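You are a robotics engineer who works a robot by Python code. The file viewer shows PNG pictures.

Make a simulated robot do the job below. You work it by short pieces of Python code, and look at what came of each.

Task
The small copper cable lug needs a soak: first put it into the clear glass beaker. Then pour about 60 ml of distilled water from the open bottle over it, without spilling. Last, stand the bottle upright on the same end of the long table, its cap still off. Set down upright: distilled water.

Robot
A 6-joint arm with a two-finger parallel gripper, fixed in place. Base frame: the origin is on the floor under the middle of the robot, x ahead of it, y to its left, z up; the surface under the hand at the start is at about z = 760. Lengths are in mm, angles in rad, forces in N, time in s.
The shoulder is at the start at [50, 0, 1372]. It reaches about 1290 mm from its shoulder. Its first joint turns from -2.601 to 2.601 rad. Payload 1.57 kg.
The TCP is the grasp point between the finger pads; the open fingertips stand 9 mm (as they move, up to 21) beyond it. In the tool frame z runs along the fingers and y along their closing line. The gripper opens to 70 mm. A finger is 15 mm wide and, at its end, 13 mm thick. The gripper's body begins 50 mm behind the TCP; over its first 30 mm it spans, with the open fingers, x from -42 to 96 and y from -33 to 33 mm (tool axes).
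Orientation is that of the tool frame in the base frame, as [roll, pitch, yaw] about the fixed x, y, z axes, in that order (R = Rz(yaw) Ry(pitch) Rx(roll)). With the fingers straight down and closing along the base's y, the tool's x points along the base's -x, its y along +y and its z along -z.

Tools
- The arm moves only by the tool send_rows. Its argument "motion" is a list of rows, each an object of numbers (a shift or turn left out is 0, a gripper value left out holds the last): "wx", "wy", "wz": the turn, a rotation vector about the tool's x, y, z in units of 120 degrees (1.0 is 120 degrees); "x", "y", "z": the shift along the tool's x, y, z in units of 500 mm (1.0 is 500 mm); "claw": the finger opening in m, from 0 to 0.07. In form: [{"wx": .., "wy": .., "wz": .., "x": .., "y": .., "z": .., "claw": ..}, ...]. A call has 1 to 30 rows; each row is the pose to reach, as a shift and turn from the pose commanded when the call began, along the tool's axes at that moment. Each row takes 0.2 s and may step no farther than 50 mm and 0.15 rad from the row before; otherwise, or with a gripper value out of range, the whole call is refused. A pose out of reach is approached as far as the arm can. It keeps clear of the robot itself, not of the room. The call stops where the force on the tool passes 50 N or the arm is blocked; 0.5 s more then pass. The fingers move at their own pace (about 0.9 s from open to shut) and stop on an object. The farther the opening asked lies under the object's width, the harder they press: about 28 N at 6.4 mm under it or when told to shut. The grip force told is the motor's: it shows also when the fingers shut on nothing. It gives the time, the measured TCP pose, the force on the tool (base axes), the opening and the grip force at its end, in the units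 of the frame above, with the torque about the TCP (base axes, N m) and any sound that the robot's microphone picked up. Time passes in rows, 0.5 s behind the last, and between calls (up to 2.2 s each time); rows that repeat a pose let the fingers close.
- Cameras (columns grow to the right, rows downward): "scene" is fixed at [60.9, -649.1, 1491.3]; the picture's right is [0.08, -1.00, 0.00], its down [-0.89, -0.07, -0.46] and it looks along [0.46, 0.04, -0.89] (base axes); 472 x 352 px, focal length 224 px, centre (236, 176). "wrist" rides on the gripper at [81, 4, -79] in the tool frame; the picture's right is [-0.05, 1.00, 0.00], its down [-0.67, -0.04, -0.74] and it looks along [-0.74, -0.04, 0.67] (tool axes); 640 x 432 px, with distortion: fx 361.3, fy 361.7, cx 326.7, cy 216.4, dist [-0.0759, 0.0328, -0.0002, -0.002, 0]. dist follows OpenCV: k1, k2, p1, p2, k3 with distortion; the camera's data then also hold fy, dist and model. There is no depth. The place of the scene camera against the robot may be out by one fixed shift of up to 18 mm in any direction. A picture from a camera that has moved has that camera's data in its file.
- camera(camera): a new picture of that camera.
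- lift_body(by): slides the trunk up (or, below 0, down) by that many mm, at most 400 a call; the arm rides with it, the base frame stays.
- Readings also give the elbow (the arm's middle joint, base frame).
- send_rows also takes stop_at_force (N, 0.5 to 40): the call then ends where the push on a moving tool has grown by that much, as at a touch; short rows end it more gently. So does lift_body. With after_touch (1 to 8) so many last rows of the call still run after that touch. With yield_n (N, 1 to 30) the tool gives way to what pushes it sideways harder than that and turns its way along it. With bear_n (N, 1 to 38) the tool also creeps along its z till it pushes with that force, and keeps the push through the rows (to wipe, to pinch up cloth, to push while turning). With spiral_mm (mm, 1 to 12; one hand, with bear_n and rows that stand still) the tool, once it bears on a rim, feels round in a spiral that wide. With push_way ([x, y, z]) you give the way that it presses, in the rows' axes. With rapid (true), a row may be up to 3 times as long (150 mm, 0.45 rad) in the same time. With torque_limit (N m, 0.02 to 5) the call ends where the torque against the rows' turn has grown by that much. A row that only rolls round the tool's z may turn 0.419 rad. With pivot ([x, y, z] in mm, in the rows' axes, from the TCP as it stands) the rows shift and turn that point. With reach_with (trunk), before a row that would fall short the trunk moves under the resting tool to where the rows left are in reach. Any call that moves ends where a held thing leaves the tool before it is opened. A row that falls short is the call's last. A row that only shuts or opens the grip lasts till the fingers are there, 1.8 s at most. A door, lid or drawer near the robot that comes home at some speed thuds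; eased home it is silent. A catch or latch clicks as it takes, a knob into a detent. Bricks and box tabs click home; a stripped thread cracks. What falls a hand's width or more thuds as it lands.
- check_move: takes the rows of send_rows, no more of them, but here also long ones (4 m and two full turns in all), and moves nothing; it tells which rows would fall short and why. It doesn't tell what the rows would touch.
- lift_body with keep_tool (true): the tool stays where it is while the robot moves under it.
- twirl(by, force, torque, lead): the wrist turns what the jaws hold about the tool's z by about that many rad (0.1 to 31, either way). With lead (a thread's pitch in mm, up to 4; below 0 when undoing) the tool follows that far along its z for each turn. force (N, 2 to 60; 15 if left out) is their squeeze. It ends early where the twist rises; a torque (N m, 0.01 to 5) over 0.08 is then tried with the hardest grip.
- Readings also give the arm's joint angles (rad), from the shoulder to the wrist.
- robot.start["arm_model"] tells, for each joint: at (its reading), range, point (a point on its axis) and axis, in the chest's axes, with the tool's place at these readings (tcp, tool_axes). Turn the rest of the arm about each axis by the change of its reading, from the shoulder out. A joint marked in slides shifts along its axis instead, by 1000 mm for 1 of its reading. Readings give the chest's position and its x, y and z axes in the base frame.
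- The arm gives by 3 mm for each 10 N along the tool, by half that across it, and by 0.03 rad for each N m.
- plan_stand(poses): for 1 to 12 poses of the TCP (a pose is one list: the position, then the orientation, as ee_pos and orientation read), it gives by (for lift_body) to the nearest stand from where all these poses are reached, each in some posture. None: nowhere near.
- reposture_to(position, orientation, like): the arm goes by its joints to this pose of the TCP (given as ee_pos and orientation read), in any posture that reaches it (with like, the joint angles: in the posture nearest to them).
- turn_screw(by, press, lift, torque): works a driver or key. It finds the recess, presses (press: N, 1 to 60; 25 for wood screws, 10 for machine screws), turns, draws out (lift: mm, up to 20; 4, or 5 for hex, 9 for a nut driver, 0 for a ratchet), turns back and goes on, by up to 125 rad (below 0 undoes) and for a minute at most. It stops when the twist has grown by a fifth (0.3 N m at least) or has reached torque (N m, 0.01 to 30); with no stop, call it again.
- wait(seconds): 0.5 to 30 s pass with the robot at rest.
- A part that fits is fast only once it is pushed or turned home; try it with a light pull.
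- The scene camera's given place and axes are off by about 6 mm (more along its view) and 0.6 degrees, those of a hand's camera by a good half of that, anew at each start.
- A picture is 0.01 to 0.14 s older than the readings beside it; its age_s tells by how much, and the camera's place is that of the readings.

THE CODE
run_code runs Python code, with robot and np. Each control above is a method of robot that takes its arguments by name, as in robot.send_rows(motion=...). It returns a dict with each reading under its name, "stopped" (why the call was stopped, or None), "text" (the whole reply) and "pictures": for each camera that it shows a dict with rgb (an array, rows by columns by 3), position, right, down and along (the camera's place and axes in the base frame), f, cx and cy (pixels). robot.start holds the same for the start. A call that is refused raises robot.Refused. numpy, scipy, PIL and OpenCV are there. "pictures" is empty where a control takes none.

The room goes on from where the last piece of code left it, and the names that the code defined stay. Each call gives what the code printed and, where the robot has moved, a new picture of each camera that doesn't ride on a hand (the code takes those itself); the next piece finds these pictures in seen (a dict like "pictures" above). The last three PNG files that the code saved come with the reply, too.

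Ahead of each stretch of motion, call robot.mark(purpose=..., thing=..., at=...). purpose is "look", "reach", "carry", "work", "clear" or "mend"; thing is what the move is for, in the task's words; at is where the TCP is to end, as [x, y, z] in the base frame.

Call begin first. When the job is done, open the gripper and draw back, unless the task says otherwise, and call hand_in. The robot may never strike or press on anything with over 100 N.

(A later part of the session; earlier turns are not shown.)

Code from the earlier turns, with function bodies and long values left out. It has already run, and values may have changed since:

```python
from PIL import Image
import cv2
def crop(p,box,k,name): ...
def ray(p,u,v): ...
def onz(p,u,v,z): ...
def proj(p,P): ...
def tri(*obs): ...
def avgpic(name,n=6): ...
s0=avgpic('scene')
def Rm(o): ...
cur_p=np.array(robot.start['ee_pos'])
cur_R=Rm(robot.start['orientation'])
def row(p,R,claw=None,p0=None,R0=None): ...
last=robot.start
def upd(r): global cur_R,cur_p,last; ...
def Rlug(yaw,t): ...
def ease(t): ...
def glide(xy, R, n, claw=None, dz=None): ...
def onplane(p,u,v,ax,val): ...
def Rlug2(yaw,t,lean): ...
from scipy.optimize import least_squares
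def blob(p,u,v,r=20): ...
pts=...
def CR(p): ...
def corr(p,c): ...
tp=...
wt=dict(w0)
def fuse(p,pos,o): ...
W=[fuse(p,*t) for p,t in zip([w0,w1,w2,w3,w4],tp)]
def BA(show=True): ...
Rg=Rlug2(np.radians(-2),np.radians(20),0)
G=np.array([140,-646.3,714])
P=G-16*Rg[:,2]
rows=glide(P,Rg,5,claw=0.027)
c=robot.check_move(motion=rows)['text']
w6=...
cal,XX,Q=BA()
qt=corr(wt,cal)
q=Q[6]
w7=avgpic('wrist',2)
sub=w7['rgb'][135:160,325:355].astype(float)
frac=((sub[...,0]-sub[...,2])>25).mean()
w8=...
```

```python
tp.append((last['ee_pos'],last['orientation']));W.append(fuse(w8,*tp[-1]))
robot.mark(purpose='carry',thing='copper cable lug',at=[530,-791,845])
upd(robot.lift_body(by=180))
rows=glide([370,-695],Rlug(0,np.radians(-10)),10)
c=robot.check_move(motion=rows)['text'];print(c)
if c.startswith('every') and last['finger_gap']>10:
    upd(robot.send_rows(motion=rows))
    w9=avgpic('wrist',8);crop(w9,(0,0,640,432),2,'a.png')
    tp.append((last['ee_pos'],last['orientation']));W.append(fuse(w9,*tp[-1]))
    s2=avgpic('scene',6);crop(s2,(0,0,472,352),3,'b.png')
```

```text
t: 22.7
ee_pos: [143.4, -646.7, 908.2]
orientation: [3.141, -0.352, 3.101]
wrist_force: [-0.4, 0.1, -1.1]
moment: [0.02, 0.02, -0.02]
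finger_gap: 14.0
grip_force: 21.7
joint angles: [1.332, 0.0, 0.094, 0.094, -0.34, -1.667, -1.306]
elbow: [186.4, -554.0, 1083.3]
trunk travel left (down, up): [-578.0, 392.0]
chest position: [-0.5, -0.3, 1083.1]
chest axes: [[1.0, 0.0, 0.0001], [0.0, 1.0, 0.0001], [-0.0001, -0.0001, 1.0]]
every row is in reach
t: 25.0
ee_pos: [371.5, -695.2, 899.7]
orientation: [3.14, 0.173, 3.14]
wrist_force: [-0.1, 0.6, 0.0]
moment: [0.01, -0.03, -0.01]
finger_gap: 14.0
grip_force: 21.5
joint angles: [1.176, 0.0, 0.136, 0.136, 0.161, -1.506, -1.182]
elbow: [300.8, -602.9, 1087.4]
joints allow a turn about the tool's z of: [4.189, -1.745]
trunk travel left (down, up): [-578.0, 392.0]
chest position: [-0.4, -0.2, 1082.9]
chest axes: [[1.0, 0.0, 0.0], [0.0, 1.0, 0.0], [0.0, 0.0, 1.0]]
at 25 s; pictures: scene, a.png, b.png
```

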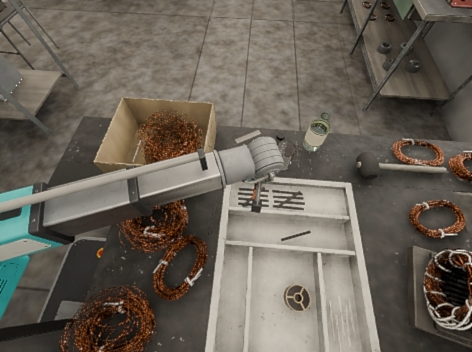

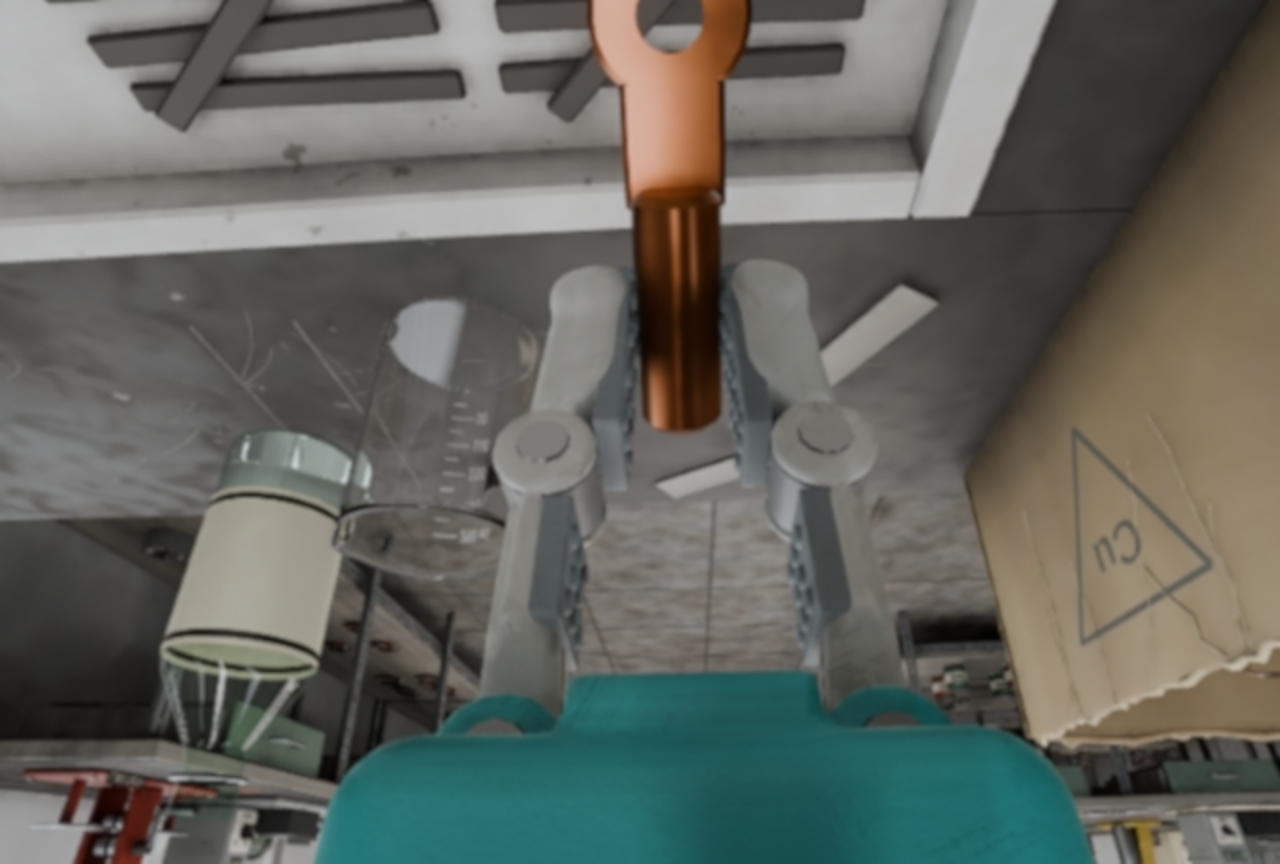

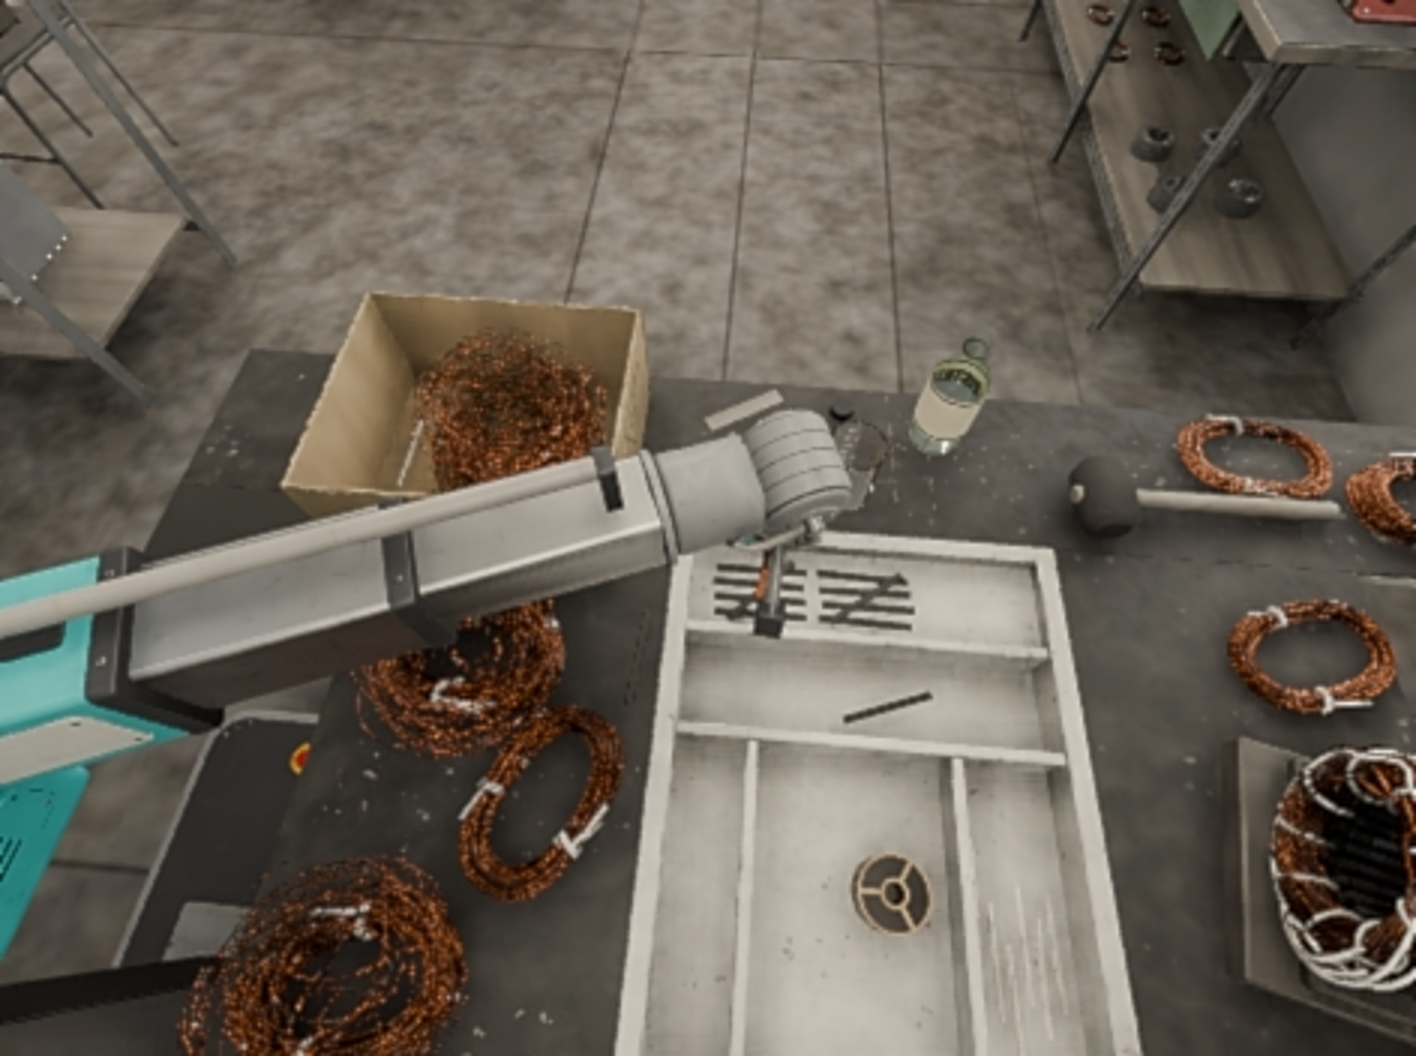

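```python
pts['tc'][8]=(970,215);pts['s1'][8]=(939,303);pts['k1'][8]=(843,57);pts['k3'][8]=(501,78)
pts['s3']={0:(523.5,153.5),1:(483,310),8:(902,285)}
pts['d1']={0:(137.5,164.5),8:(177,296)};pts['d2']={0:(102,245.5),8:(121,397)};pts['d3']={0:(202.5,81),1:(64,218),8:(294,153)}
pts['s4']={8:(655,486),0:(444,330)}
pts['g1'][7]=(45,250);pts['g2'][7]=(72,198);pts['t3'][7]=(1243,650);pts['hole2'][7]=(669,17)
cal,XX,Q=BA();qt=corr(wt,cal);print(qt['position'])
crop(w9,(60,140,290,420),4,'a.png')
d=np.abs(s2['rgb'].astype(float)-s0['rgb']).clip(0,60)*4
Image.fromarray(np.hstack([s0['rgb'][170:,50:220],s2['rgb'][170:,50:220],d[170:,50:220].astype(np.uint8)])).resize((1530,546)).save('b.png')
```

```text
cal [-4.4000e-03  2.0000e-03 -5.6000e-03 -3.8850e+00  1.4523e+00  5.3662e+00] fing [  8.5  10.8 -30.2 -18.7 -18.4] rms 0.8069167648010118
sd [2.2000e-03 2.1000e-03 1.4000e-03 2.1980e-01 6.6850e-01 1.5758e+00]
A [   4.6 -778.   704.3]
B [  32.7 -772.4  706.5]
C [  30.1 -743.9  705.1]
D [  80.9 -778.5  705.7]
E [  20.7 -740.4  705.3]
J [ 212.1 -909.2  754.3]
hole [   2.5 -650.5  716.3]
bend [  63.9 -661.   718.7]
bst [  26.7 -655.   709.4]
t1 [ 117.6 -573.4  760.7]
t2 [ 116.7 -564.3  761. ]
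t3 [ 170.  -578.3  761.8]
f1 [   9.9 -621.   704.7]
rod [ 283.5 -896.   716.5]
tc [ 464.4 -589.2  762.9]
s1 [ 509.9 -587.8  763.6]
s2 [ 618.1 -607.3  766.1]
k1 [ 414.5 -640.1  744.1]
k2 [ 358.4 -642.2  743.8]
k3 [ 415.2 -749.   744.9]
g1 [ 119.3 -756.3  706.5]
g2 [ 111.3 -747.5  706.2]
g3 [ 138.2 -776.8  706.1]
hole2 [  94.4 -644.9  707.9]
s3 [ 498.5 -605.8  763.8]
d1 [ 489.9 -899.5  760.8]
d2 [ 557.2 -971.6  761.4]
d3 [ 440.3 -830.5  741.7]
s4 [ 661.4 -711.5  764.5]
[ 74.99850757  -0.32348482 -76.74499335]
at 25 s; pictures: a.png, b.png
```

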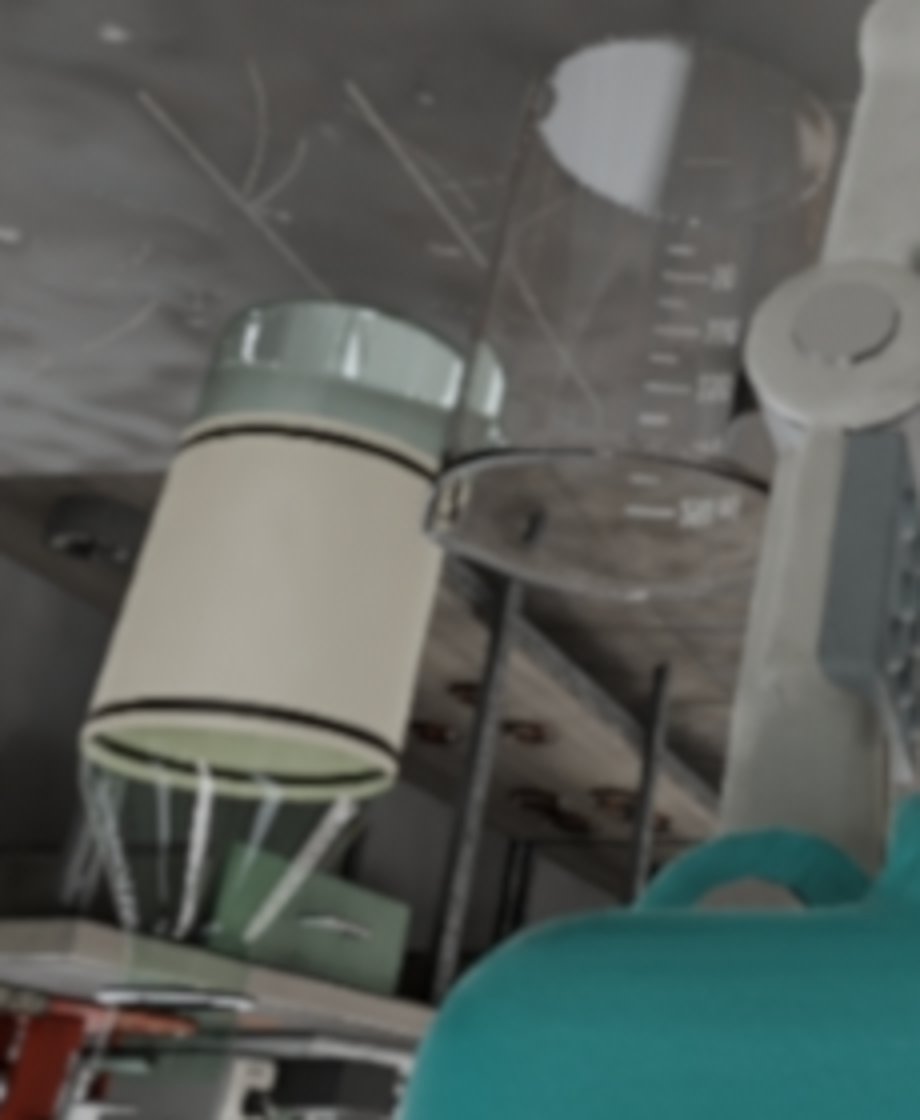

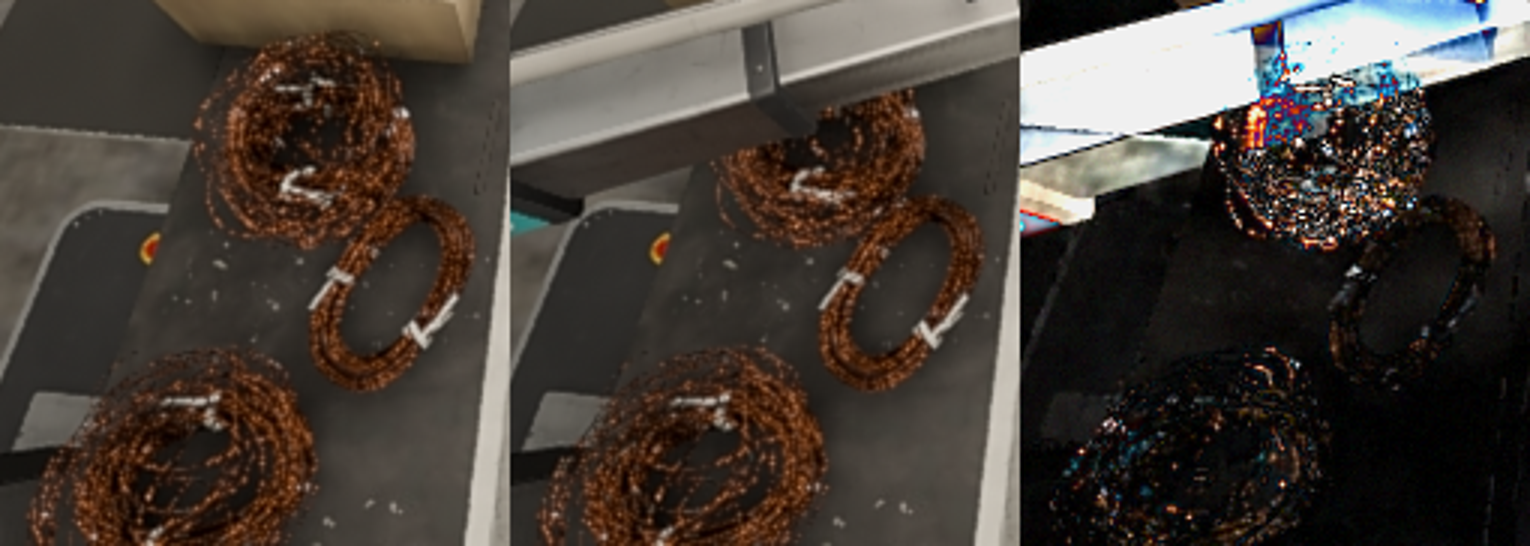

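```python
def fitc(obs,x0):
    def res(x):
        r=[]
        for q,uv in obs:
            th=np.linspace(0,2*np.pi,1441)
            C=proj(q,np.c_[x[0]+x[3]*np.cos(th),x[1]+x[3]*np.sin(th),np.full_like(th,x[2])])
            for u,v in uv:
                d=np.linalg.norm(C-[u,v],axis=1);i=min(d.argmin(),len(th)-2);t=C[i+1]-C[i];t/=np.linalg.norm(t)
                e=np.array([u,v])-C[i];r.append(e[0]*t[1]-e[1]*t[0])
        return r
    s=least_squares(res,x0,diff_step=1e-5);return s.x.round(1),np.sqrt(np.mean(s.fun**2)).round(2)
c0=lambda L:[(30+u/6-.5,65+v/6-.5) for u,v in L]
c9=lambda L:[(60+u/4-.5,140+v/4-.5) for u,v in L]
h=lambda L:[(u/2-.5,v/2-.5) for u,v in L]
print('rim',fitc([(Q[0],c0([(422,400),(460,318),(540,312),(620,335),(690,390),(733,460),(710,525),(650,555)])),(Q[8],c9([(445,475),(500,455),(570,451),(700,465),(765,490),(427,525),(500,568),(640,597),(740,578)])),(Q[1],h([(56,462),(80,437),(130,444),(180,470),(200,492),(185,517)]))],[527,-791,855,35]))
print('beaker bottom',fitc([(Q[0],c0([(620,115),(680,102),(760,135),(830,200),(845,260)])),(Q[8],c9([(560,65),(630,38),(690,42),(800,95),(836,150)]))],[527,-791,760,35]))
print('beaker inner bottom',fitc([(Q[8],c9([(540,130),(580,180),(640,210),(760,215),(825,170),(560,65),(630,39),(690,43)])),(Q[1],h([(256,375),(245,394),(220,398),(235,347),(190,324)]))],[527,-791,762,33]))
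print('label top line',fitc([(Q[0],c0([(150,695),(210,683),(300,705),(380,765),(415,825),(380,866),(300,872),(200,830),(135,765)])),(Q[8],c9([(100,715),(190,704),(300,718),(380,748),(130,753),(230,778),(330,780)]))],[612,-912,865,31]))
print('label bottom line',fitc([(Q[0],c0([(290,518),(340,513),(420,538),(480,585),(512,630)])),(Q[8],c9([(190,442),(260,428),(340,437),(400,458),(430,474)]))],[612,-912,785,31]))
print('mouth ring',fitc([(Q[0],c0([(100,925),(140,906),(200,925),(238,965),(205,988),(140,970)])),(Q[8],c9([(100,997),(170,992),(252,1003)]))],[612,-912,935,14]))
print('bottle bottom',fitc([(Q[0],c0([(335,462),(370,440),(405,435)])),(Q[8],c9([(235,318),(290,301),(360,305),(440,328),(490,355)]))],[612,-912,760,31]))
# scene camera calibration
sp=[('tc',190+182/5,100+368/5),('s1',190+187/5,100+316/5),('s3',190+207/5,100+331/5),('s4',190+355/5,100+167/5),('s2',190+226/5,100+199/5),('k1',190+246/5,100+444/5),('k3',190+393/5,100+455/5),('rod',190+603/5,100+658/5),('J',190+645/5,100+765/5),('bend',195+498/12,270+337/12),('t1',190+95/5,100+876/5),('C',195+817/12,270+520/12)]
def rs(c): return np.concatenate([proj(corr(s0,c),XX[n])[0]-[u,v] for n,u,v in sp]+[c[:3]/0.03,c[3:]/30])
so=least_squares(rs,np.zeros(6),loss='soft_l1');scal=so.x;print(scal,so.fun.round(1));S=corr(s0,scal)
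print('tie',tri((S,452/3,688/3),(Q[2],1262/2,360/2)))
print('tie',tri((S,479/3,709/3),(Q[2],1145/2,378/2)))
print('box',tri((S,612/3,512/3),(Q[0],606/2,79/2),(Q[1],578/2,320/2)))
```

```text
rim (array([ 530.4, -790.3,  855. ,   34.9]), np.float64(0.92))
beaker bottom (array([ 529.1, -789.9,  764.6,   33.2]), np.float64(0.72))
beaker inner bottom (array([ 531.3, -791.1,  761.5,   31.9]), np.float64(0.37))
label top line (array([ 621.4, -911.6,  871. ,   34.7]), np.float64(0.42))
label bottom line (array([  758.1, -1035.5,   684.6,    82.3]), np.float64(3.68))
mouth ring (array([ 621.7, -911.1,  927.6,   15.4]), np.float64(0.14))
bottle bottom (array([ 629.1, -909.6,  763. ,   39.1]), np.float64(0.19))
[ 7.86640818e-03 -5.01152865e-03  2.66910880e-04  1.36100401e+01
 -1.14024713e+01  6.26237216e+00] [-0.   0.  -0.1 -0.2  0.3 -0.3  0.2 -0.1 -0.3  0.1 -0.2  0.2  0.2  0.
 -0.7  0.8  0.1 -0.5  0.2 -0.  -0.  -0.1  0.2  0.1  0.3 -0.2  0.   0.5
 -0.4  0.2]
tie (array([ 215.70686737, -381.19534742,  822.11237644]), [array([-3. ,  2.6]), array([-9.9,  9.5])])
tie (array([ 208.71552062, -420.93054366,  817.67992163]), [array([ 0.9, -0.6]), array([ 3.1, -2.1])])
box (array([ 398.12158193, -530.25164413,  895.26200228]), [array([-0.9, -0.1]), array([-2.1,  2.8]), array([-0.9, -3.9])])
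at 25 s; pictures: none, as the robot has not moved
```

```python
def overlay(q,box,k,circs=(),lines=(),name='a.png',gain=1,flip=False,img=None):
    im=np.array(Image.fromarray(q['rgb'] if img is None else img).crop(box).resize(((box[2]-box[0])*k,(box[3]-box[1])*k),Image.BICUBIC))
    if gain!=1: im=np.clip((im.astype(float)-im.mean())*gain+128,0,255).astype(np.uint8)
    off=0.5 if 'dist' in q else 0
    th=np.linspace(0,2*np.pi,60)
    for x in circs:
        C=(proj(q,np.c_[x[0]+x[3]*np.cos(th),x[1]+x[3]*np.sin(th),np.full_like(th,x[2])])+off-box[:2])*k
        for u,v in C: cv2.circle(im,(int(round(u)),int(round(v))),1,(255,0,0),-1)
    for L in lines:
        C=(proj(q,np.array(L,float))+off-box[:2])*k
        for u,v in C: cv2.circle(im,(int(round(u)),int(round(v))),1,(255,255,0),-1)
    if flip: im=im[::-1,::-1]
    Image.fromarray(im).save(name)
B=[621.5,-911.4]
overlay(Q[8],(50,200,210,432),5,[B+[762,34],B+[871,34.5],B+[927.6,15.4],B+[950,14]],name='a.png',flip=True)
overlay(S,(295,100,345,160),16,[B+[762,34],B+[871,34.5],B+[927.6,15.4],B+[950,14]],name='b.png',gain=1.8)
overlay(Q[0],(25,125,135,265),8,[B+[762,34],B+[871,34.5],B+[927.6,15.4],B+[950,14]],name='c.png',gain=1.5,flip=True)
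```

```text
at 25 s; pictures: a.png, b.png, c.png
```

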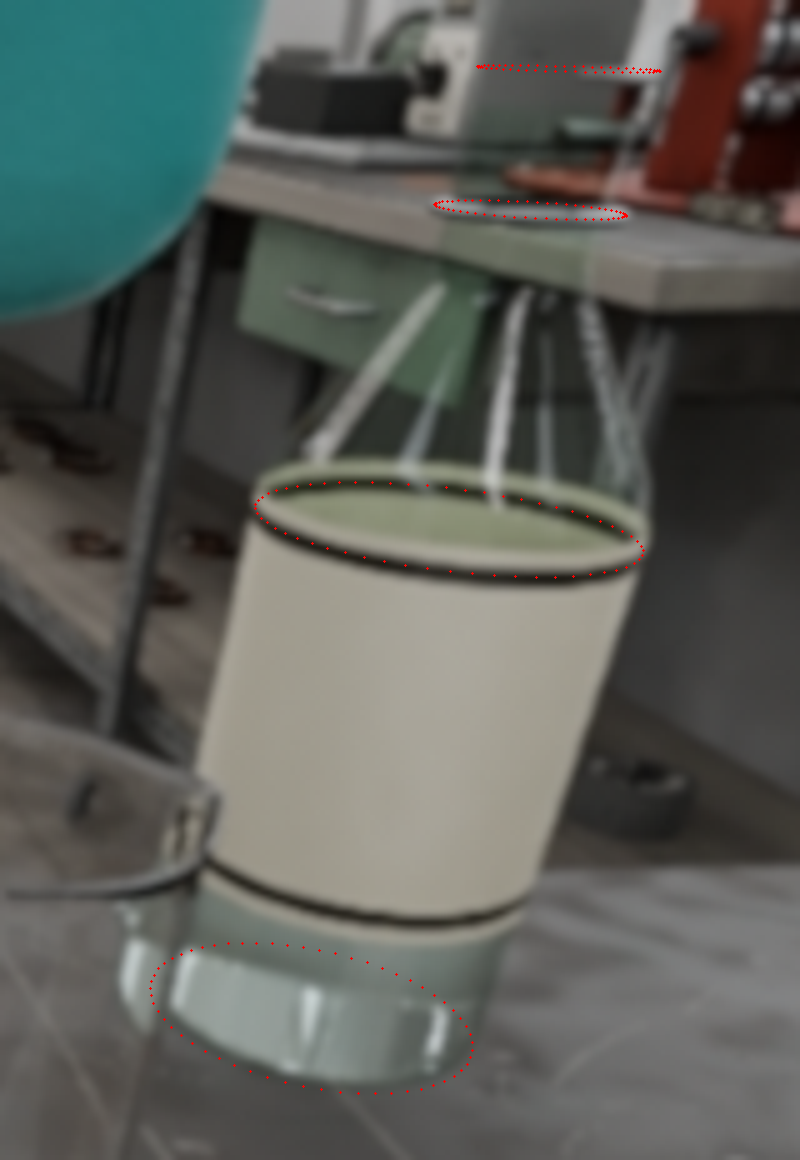

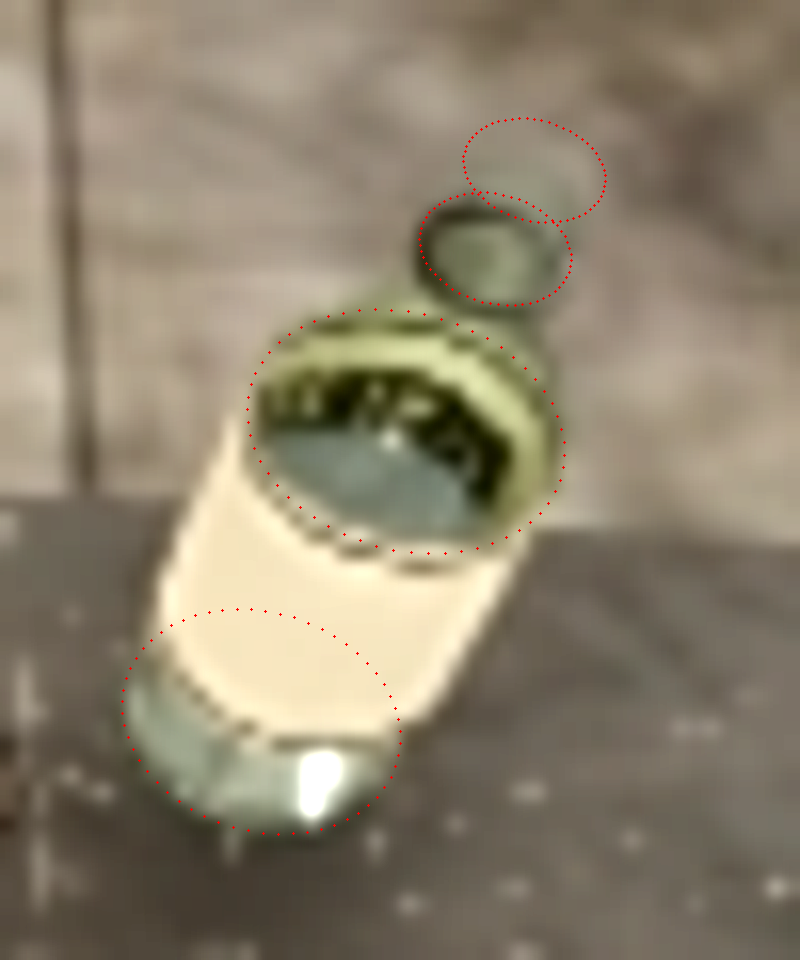

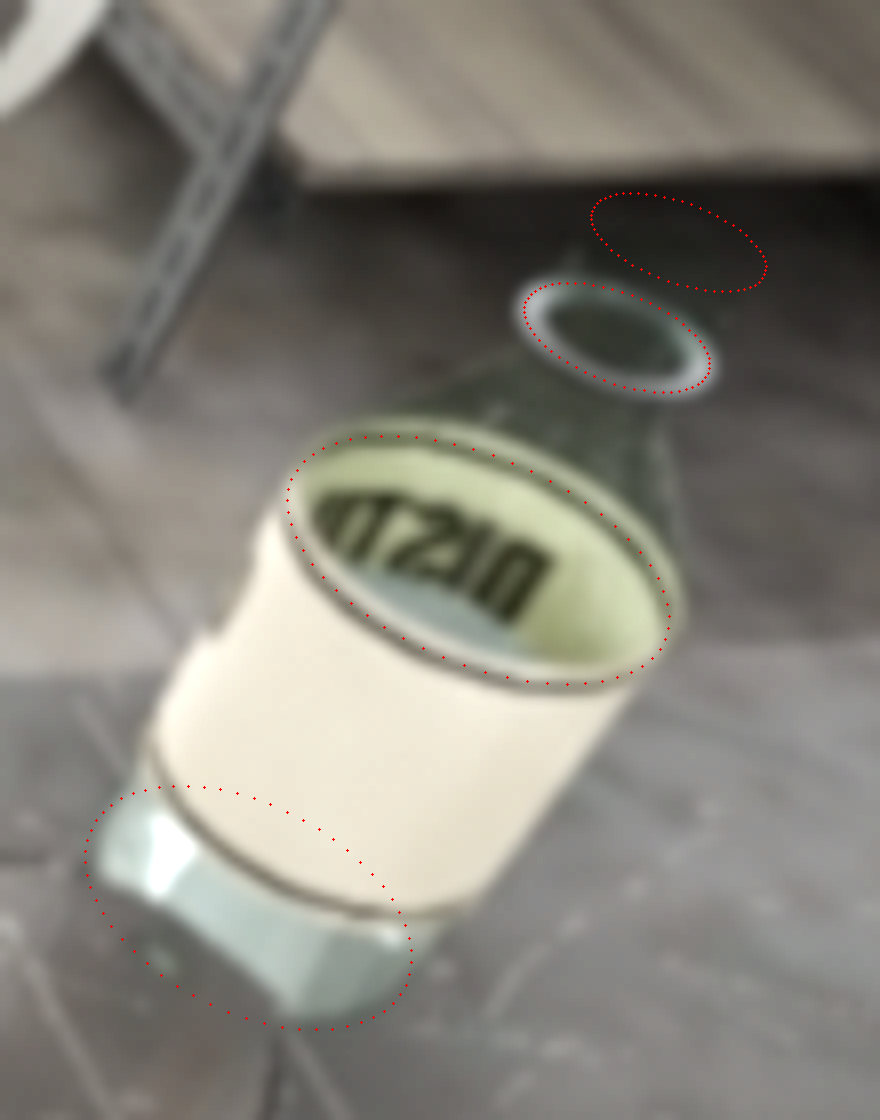

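```python
j1=1.176;er=np.array([np.cos(j1),-np.sin(j1),0]);el=np.array([np.sin(j1),np.cos(j1),0]);O=np.array([50,0,1083.])
def armpt(u,v,l):
    d=ray(S,u/3,v/3);o=S['position']-O;t=(l-o@el)/(d@el);X=o+t*d;return np.round([X@er,X@el,X[2]])
for wv in (36,42,48):
    print(wv,'mid top near',armpt(130,678,-wv),armpt(388,610,-wv),'far',armpt(145,555,wv),'bottom',armpt(218,708,-wv),armpt(425,647,-wv),'collar',armpt(447,645,-wv-3),'teal',armpt(215,730,-wv-8))
for wv in (30,36): print(wv,'inner',armpt(655,523,-wv),armpt(640,453,wv),armpt(670,563,-wv))
print('box',tri((Q[0],606/2-.5,79/2-.5),(Q[1],578/2-.5,320/2-.5)),tri((Q[0],641/2-.5,449/2-.5),(Q[8],1035/2,742/2),(S,641/3,311/3)))
overlay(Q[8],(150,135,290,305),7,[[530.4,-790.3,855,34.9],[530.4,-790.3,762,33.5]],name='a.png',gain=2,flip=True)
```

```text
36 mid top near [341. -36.  38.] [480. -36.  32.] far [351.  36.  48.] bottom [342. -36. -37.] [477. -36. -36.] collar [491. -39. -36.] teal [330. -44. -52.]
42 mid top near [350. -42.  49.] [485. -42.  43.] far [345.  42.  40.] bottom [350. -42. -23.] [481. -42. -22.] collar [495. -45. -23.] teal [340. -50. -38.]
48 mid top near [358. -48.  61.] [489. -48.  55.] far [339.  48.  31.] bottom [359. -48.  -9.] [486. -48.  -9.] collar [499. -51.  -9.] teal [349. -56. -23.]
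30 inner [648. -30.  35.] [653.  30.  27.] [654. -30. -29.]
36 inner [647. -36.  47.] [654.  36.  18.] [653. -36. -16.]
box (array([ 388.95328982, -527.36201437,  910.0317139 ]), [array([-0.4, -0.1]), array([0.6, 0.1])]) (array([ 659.93050524, -528.12432626,  912.21506075]), [array([-0.9,  0.4]), array([-0.3, -0.5]), array([-0.4,  0. ])])
at 25 s; pictures: a.png
```

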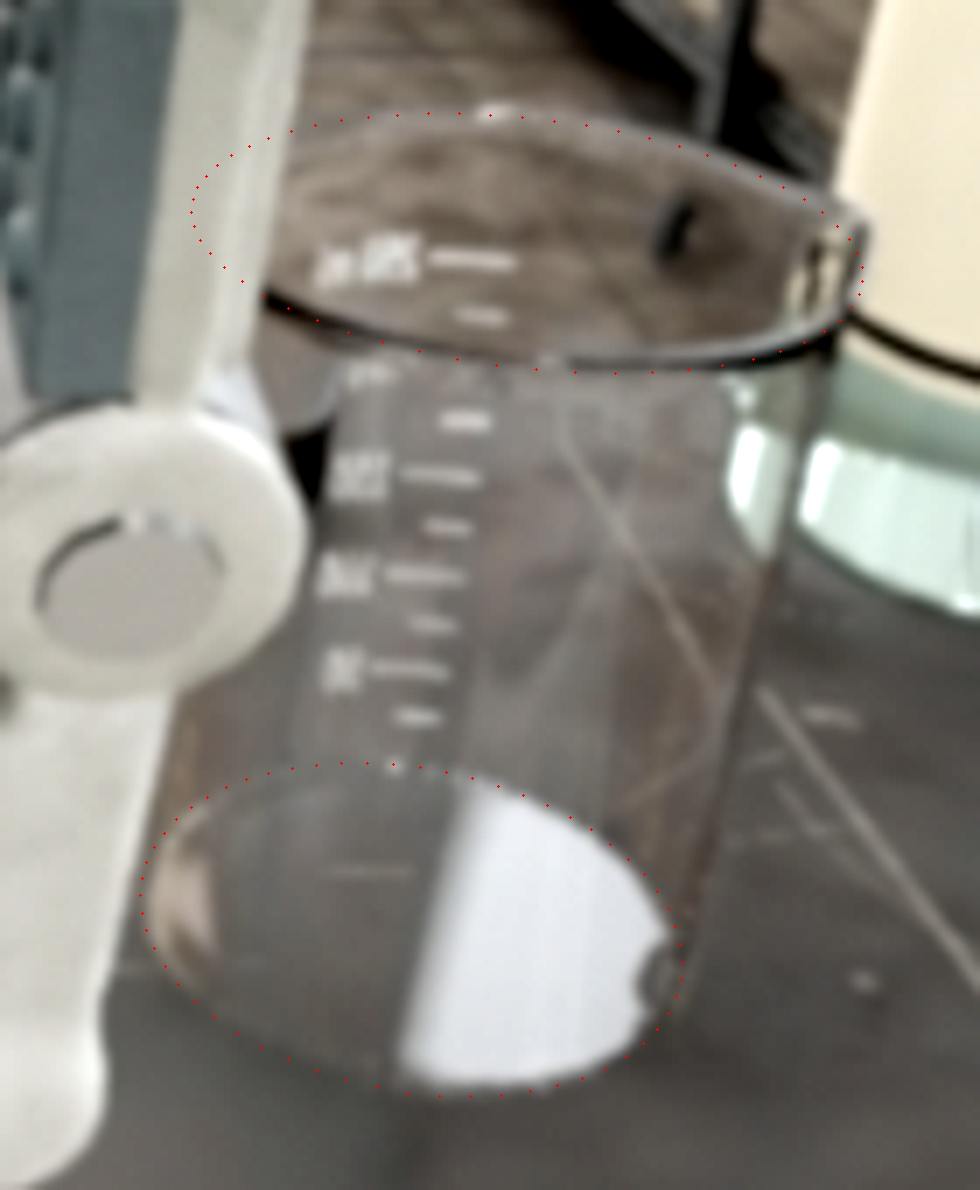

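```python
K=np.array([530.5,-790.5])
def oncyl(q,u,v,c,r,far=True):
    d=ray(q,u,v);o=q['position'];f=o[:2]-c;a=d[:2]@d[:2];b=f@d[:2];disc=b*b-a*(f@f-r*r)
    t=(-b+(1 if far else -1)*np.sqrt(max(disc,0)))/a;return o+t*d
for ml,(u,v) in {25:(418,716),50:(425,671),75:(433,625),100:(440,576),150:(455,476),175:(466,420),225:(482,315),250:(490,261)}.items():
    print(ml,oncyl(Q[8],290-u/7-.5,305-v/7-.5,K,34).round(1))
Rd=Rlug(0,np.radians(-24))
robot.mark(purpose='carry',thing='copper cable lug',at=[533,-790.5,826])
upd(robot.lift_body(by=20))
rows=glide([K[0]+2.5,K[1]],Rd,8)
c=robot.check_move(motion=rows)['text'];print(c)
if c.startswith('every'):
    upd(robot.send_rows(motion=rows))
    w10=avgpic('wrist',8);tp.append((last['ee_pos'],last['orientation']));W.append(fuse(w10,*tp[-1]))
    q=corr(W[-1],cal);overlay(q,(0,0,640,432),2,[[530.4,-790.3,855,34.9],B+[871,34.7],B+[927.6,15.4]],name='a.png')
```

```text
25 [ 563.2 -799.7  770. ]
50 [ 563.2 -799.6  777.2]
75 [ 563.2 -799.7  784.5]
100 [ 563.2 -799.6  792.1]
150 [ 563.3 -799.6  806.9]
175 [ 563.2 -799.8  815. ]
225 [ 563.2 -799.8  829.6]
250 [ 563.2 -799.8  836.8]
t: 25.9
ee_pos: [371.8, -695.6, 919.5]
orientation: [3.14, 0.173, 3.14]
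wrist_force: [0.4, -0.8, -1.0]
moment: [0.0, -0.02, 0.0]
finger_gap: 14.0
grip_force: 21.6
joint angles: [1.176, 0.0, 0.136, 0.136, 0.161, -1.508, -1.18]
elbow: [302.0, -603.0, 1103.2]
trunk travel left (down, up): [-598.0, 372.0]
chest position: [0.2, 1.0, 1104.0]
chest axes: [[1.0, 0.0, 0.0], [0.0, 1.0, 0.0001], [0.0, -0.0001, 1.0]]
every row is in reach
t: 27.7
ee_pos: [532.3, -790.0, 933.5]
orientation: [3.138, 0.422, 3.14]
wrist_force: [-0.2, 0.1, 0.4]
moment: [-0.03, 0.0, -0.01]
finger_gap: 14.0
grip_force: 21.7
joint angles: [1.096, 0.0, 0.204, 0.204, 0.379, -1.386, -1.133]
elbow: [412.6, -700.6, 1101.7]
joints allow a turn about the tool's z of: [4.014, -1.745]
trunk travel left (down, up): [-598.0, 372.0]
chest position: [0.3, 0.9, 1103.9]
chest axes: [[1.0, 0.0, -0.0001], [0.0, 1.0, 0.0002], [0.0001, -0.0002, 1.0]]
at 28 s; pictures: scene, a.png
```

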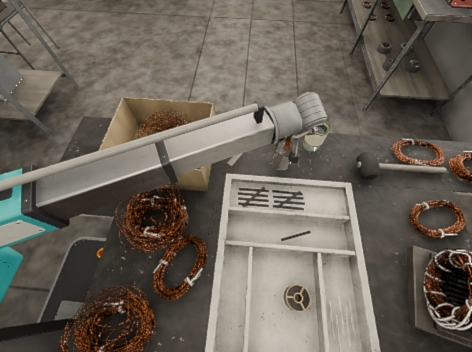

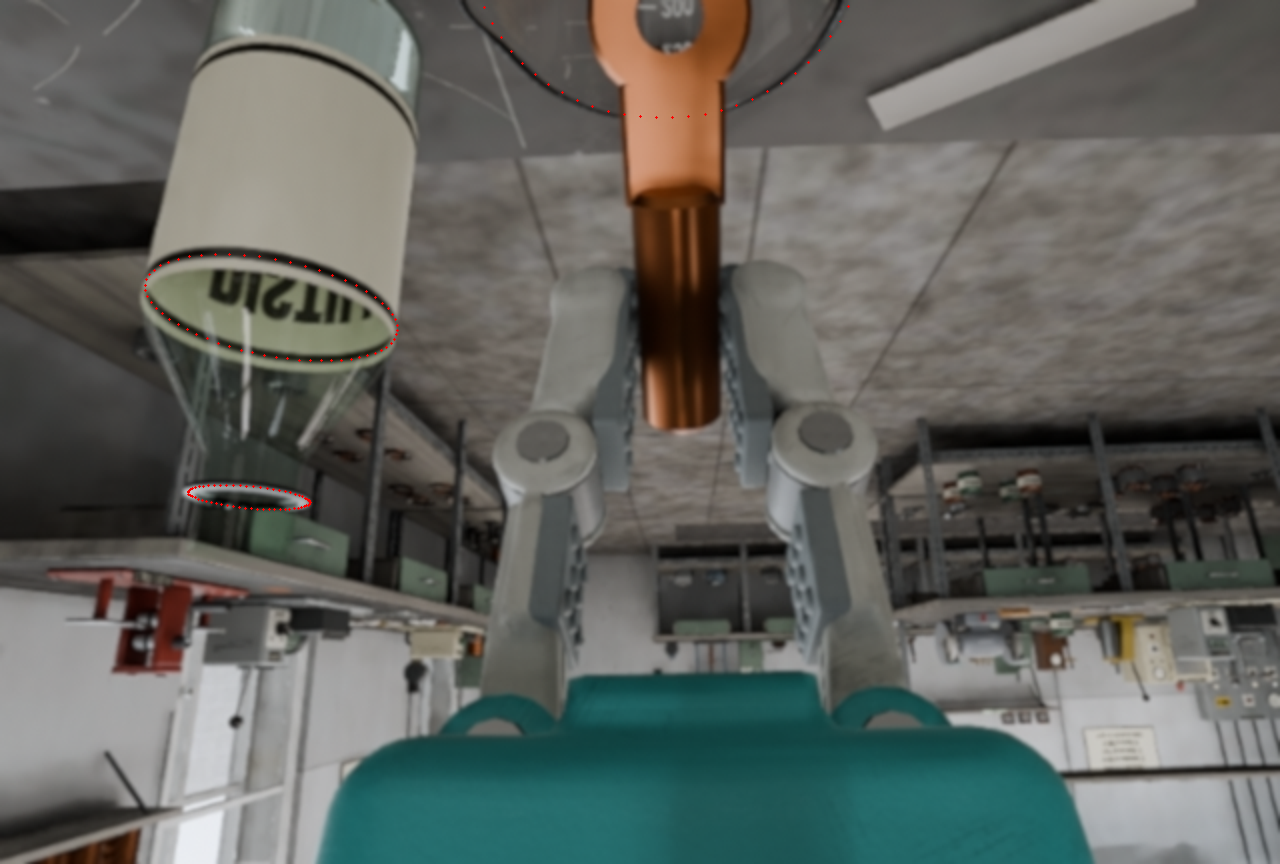

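```python
q10=corr(W[9],cal)
g=cv2.GaussianBlur(w10['rgb'].astype(np.float32).mean(2),(0,0),0.7)
from scipy.ndimage import map_coordinates
def darkpts(q,g,x,ths,span=5):
    out=[]
    for th in ths:
        rr=np.linspace(x[3]-span,x[3]+span,81);C=proj(q,np.c_[x[0]+rr*np.cos(th),x[1]+rr*np.sin(th),np.full_like(rr,x[2])])
        if C[:,1].min()<0: continue
        val=map_coordinates(g,[C[:,1],C[:,0]],order=3);out.append(tuple(C[val.argmin()]))
    return out
L10=darkpts(q10,g,[530.4,-791.5,855,35],np.radians([-60,-52,-45,-37,-30,-22,22,30,37,45,52,58]))
for z in (853,855,857):
    P=np.array([onz(q10,u,v,z) for u,v in L10]);A=np.c_[2*P[:,:2],np.ones(len(P))];c=np.linalg.lstsq(A,(P[:,:2]**2).sum(1),rcond=None)[0];print(z,c[:2],np.sqrt(c[2]+c[0]**2+c[1]**2))
f7=lambda L:[(290-u/7-.5,305-v/7-.5) for u,v in L]
L8=f7([(272,300),(340,328),(450,355),(620,366),(740,358),(830,328),(780,178),(650,130),(500,110),(400,112)])
print(fitc([(Q[0],c0([(422,400),(460,318),(540,312),(620,335),(690,390),(733,460),(710,525),(650,555)])),(Q[8],L8),(q10,L10)],[530,-791,855,35]))
print(fitc([(Q[8],L8),(q10,L10)],[530,-791,855,35]))
overlay(q10,(50,130,220,330),6,[],name='a.png',gain=1.8,flip=True)
```

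```text
853 [ 532.92948457 -791.27041463] 34.94006790521925
855 [ 531.24295285 -791.26154845] 34.35562079937403
857 [ 529.55642114 -791.25268227] 33.77117369353291
(array([ 530.5, -791.1,  855.2,   34.8]), np.float64(0.72))
(array([ 530.4, -791.2,  855.3,   34.7]), np.float64(0.74))
at 28 s; pictures: a.png
```

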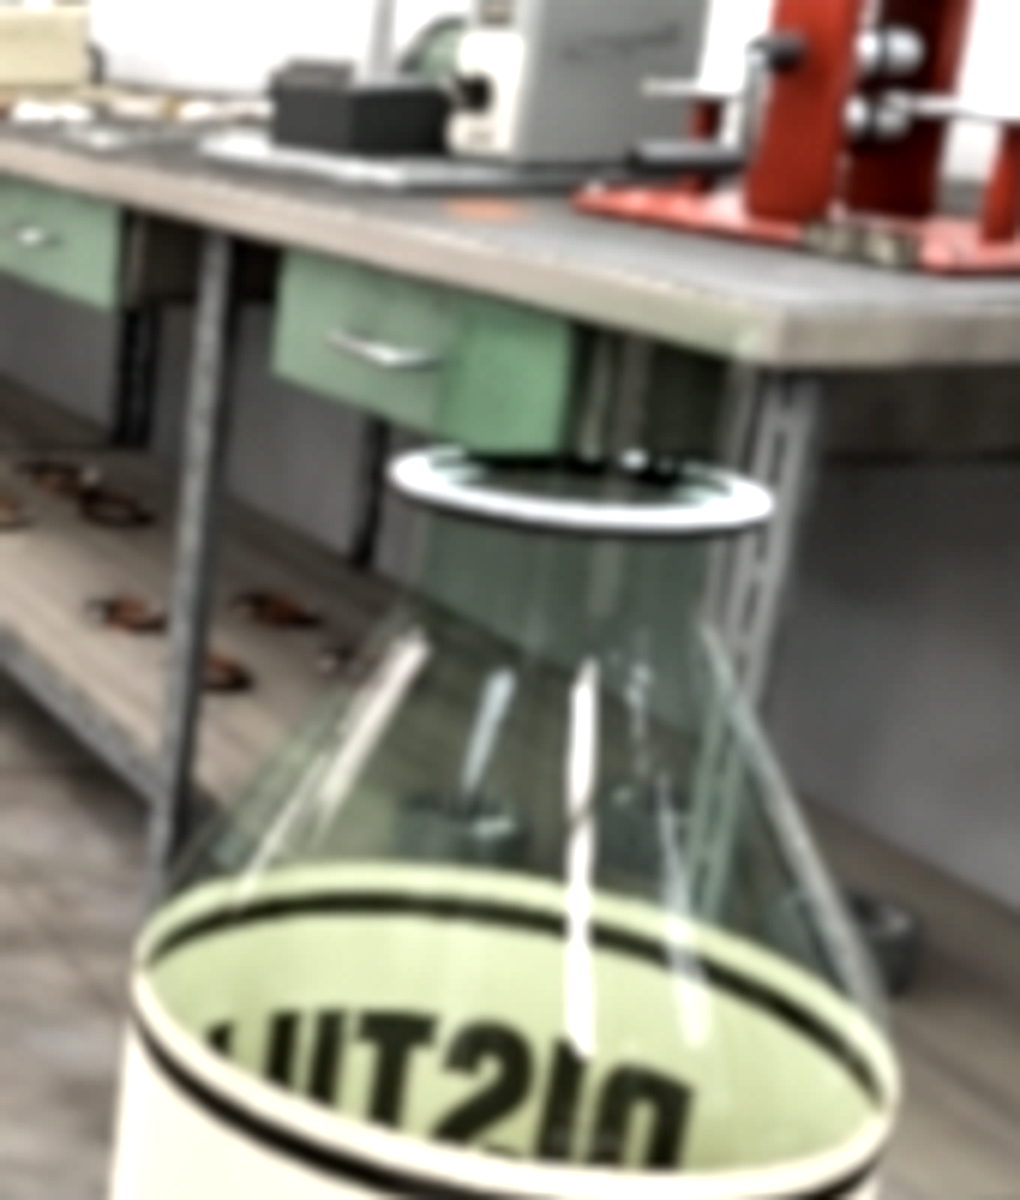

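```python
K=np.array([530.6,-791.2])
robot.mark(purpose='carry',thing='copper cable lug',at=[532.5,-790.3,823])
upd(robot.lift_body(by=-68))
w11=avgpic('wrist',8);tp.append((last['ee_pos'],last['orientation']));W.append(fuse(w11,*tp[-1]));q11=corr(W[-1],cal)
upd(robot.lift_body(by=-42,stop_at_force=2.5))
w12=avgpic('wrist',8);tp.append((last['ee_pos'],last['orientation']));W.append(fuse(w12,*tp[-1]));q12=corr(W[-1],cal)
overlay(q11,(0,0,640,432),2,[[*K,855,34.7]],name='a.png',flip=True)
overlay(q12,(0,0,640,432),2,[[*K,855,34.7],[*K,762.4,32.7]],name='b.png',flip=True)
```

```text
t: 29.0
ee_pos: [532.7, -790.3, 865.0]
orientation: [3.141, 0.419, -3.141]
wrist_force: [1.1, -0.5, -0.9]
moment: [-0.02, -0.02, 0.02]
finger_gap: 14.0
grip_force: 21.4
joint angles: [1.096, 0.0, 0.204, 0.204, 0.379, -1.386, -1.133]
elbow: [412.0, -699.7, 1037.5]
trunk travel left (down, up): [-530.0, 440.0]
chest position: [-0.5, -1.0, 1035.8]
chest axes: [[1.0, 0.0, 0.0], [0.0, 1.0, 0.0001], [0.0, -0.0001, 1.0]]
t: 32.4
ee_pos: [532.8, -789.8, 824.6]
orientation: [3.141, 0.419, -3.141]
wrist_force: [-0.3, -0.9, 2.1]
moment: [-0.05, 0.07, 0.02]
finger_gap: 14.0
grip_force: 22.0
joint angles: [1.096, 0.0, 0.204, 0.204, 0.377, -1.386, -1.133]
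elbow: [408.5, -704.2, 994.1]
trunk travel left (down, up): [-489.0, 481.0]
chest position: [0.5, 0.0, 992.5]
chest axes: [[1.0, 0.0, 0.0001], [0.0, 1.0, -0.0001], [-0.0001, 0.0001, 1.0]]
stopped: the force on the tool changed by as much as was asked; the commanded pose is now the measured one
at 32 s; pictures: scene, a.png, b.png
```

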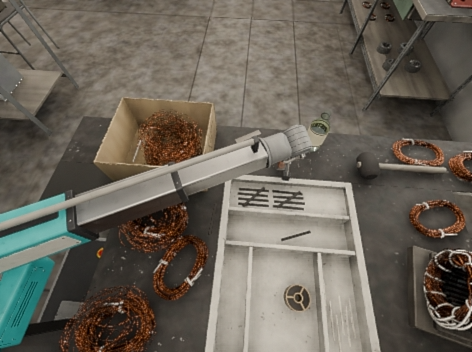

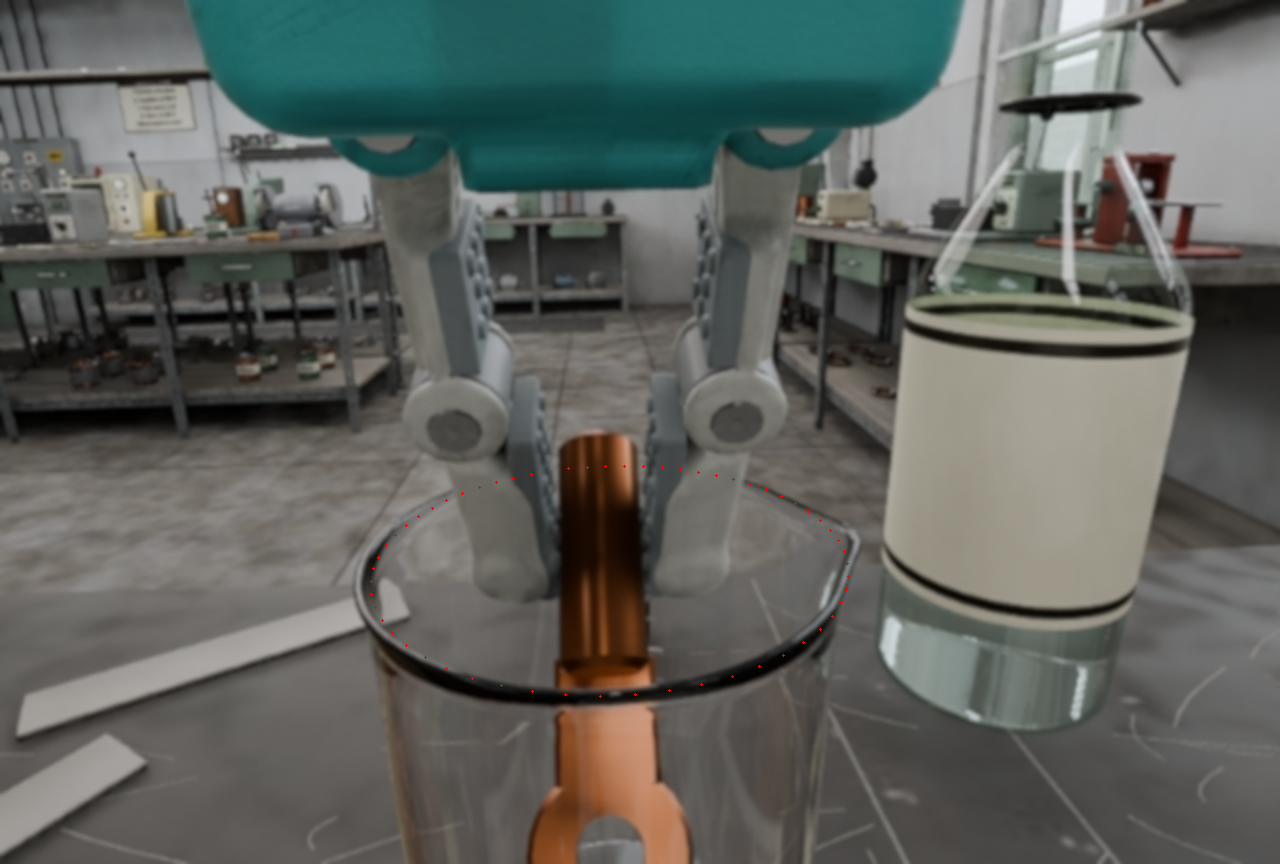

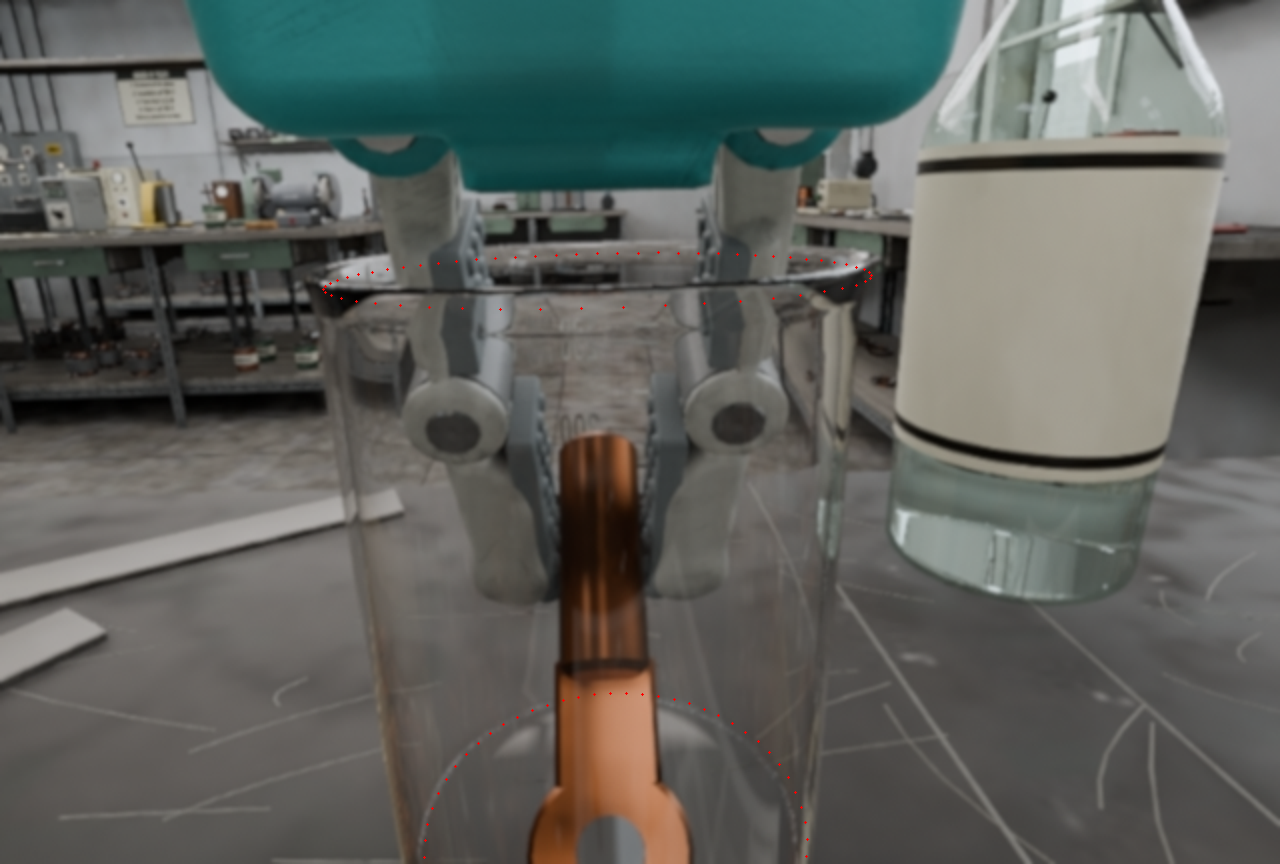

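```python
robot.mark(purpose='clear',thing='copper cable lug',at=[532.5,-790.3,892])
upd(robot.send_rows(motion=[dict(claw=0.0195)]))
w13=avgpic('wrist',2);overlay(w13,(0,0,640,432),2,name='a.png',flip=True)
upd(robot.lift_body(by=66))
w14=avgpic('wrist',8);tp.append((last['ee_pos'],last['orientation']));W.append(fuse(w14,*tp[-1]));q14=corr(W[-1],cal)
overlay(q14,(0,0,640,432),2,[[*K,855,34.7],B+[871,34.7],B+[927.6,15.4]],name='b.png',flip=True)
```

```text
t: 33.0
ee_pos: [532.8, -789.8, 824.3]
orientation: [3.141, 0.419, -3.141]
wrist_force: [0.2, -0.6, 0.4]
mean force: [-0.1, 0.08, 0.94]
moment: [0.01, -0.01, -0.01]
finger_gap: 19.0
grip_force: 0.1
joint angles: [1.096, 0.0, 0.204, 0.204, 0.377, -1.384, -1.133]
elbow: [408.5, -704.2, 994.1]
joints allow a turn about the tool's z of: [4.014, -1.745]
trunk travel left (down, up): [-489.0, 481.0]
chest position: [0.6, -0.2, 992.4]
chest axes: [[1.0, 0.0, 0.0], [0.0, 1.0, 0.0001], [0.0, -0.0001, 1.0]]
t: 34.3
ee_pos: [533.2, -789.8, 889.9]
orientation: [3.141, 0.419, -3.141]
wrist_force: [0.7, -1.0, 0.3]
moment: [-0.02, -0.01, 0.0]
finger_gap: 19.0
grip_force: 0.1
joint angles: [1.096, 0.0, 0.204, 0.204, 0.377, -1.386, -1.133]
elbow: [408.3, -703.3, 1061.8]
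trunk travel left (down, up): [-555.0, 415.0]
chest position: [0.2, 0.4, 1059.6]
chest axes: [[1.0, 0.0, -0.0001], [0.0, 1.0, 0.0001], [0.0001, -0.0001, 1.0]]
at 34 s; pictures: scene, a.png, b.png
```

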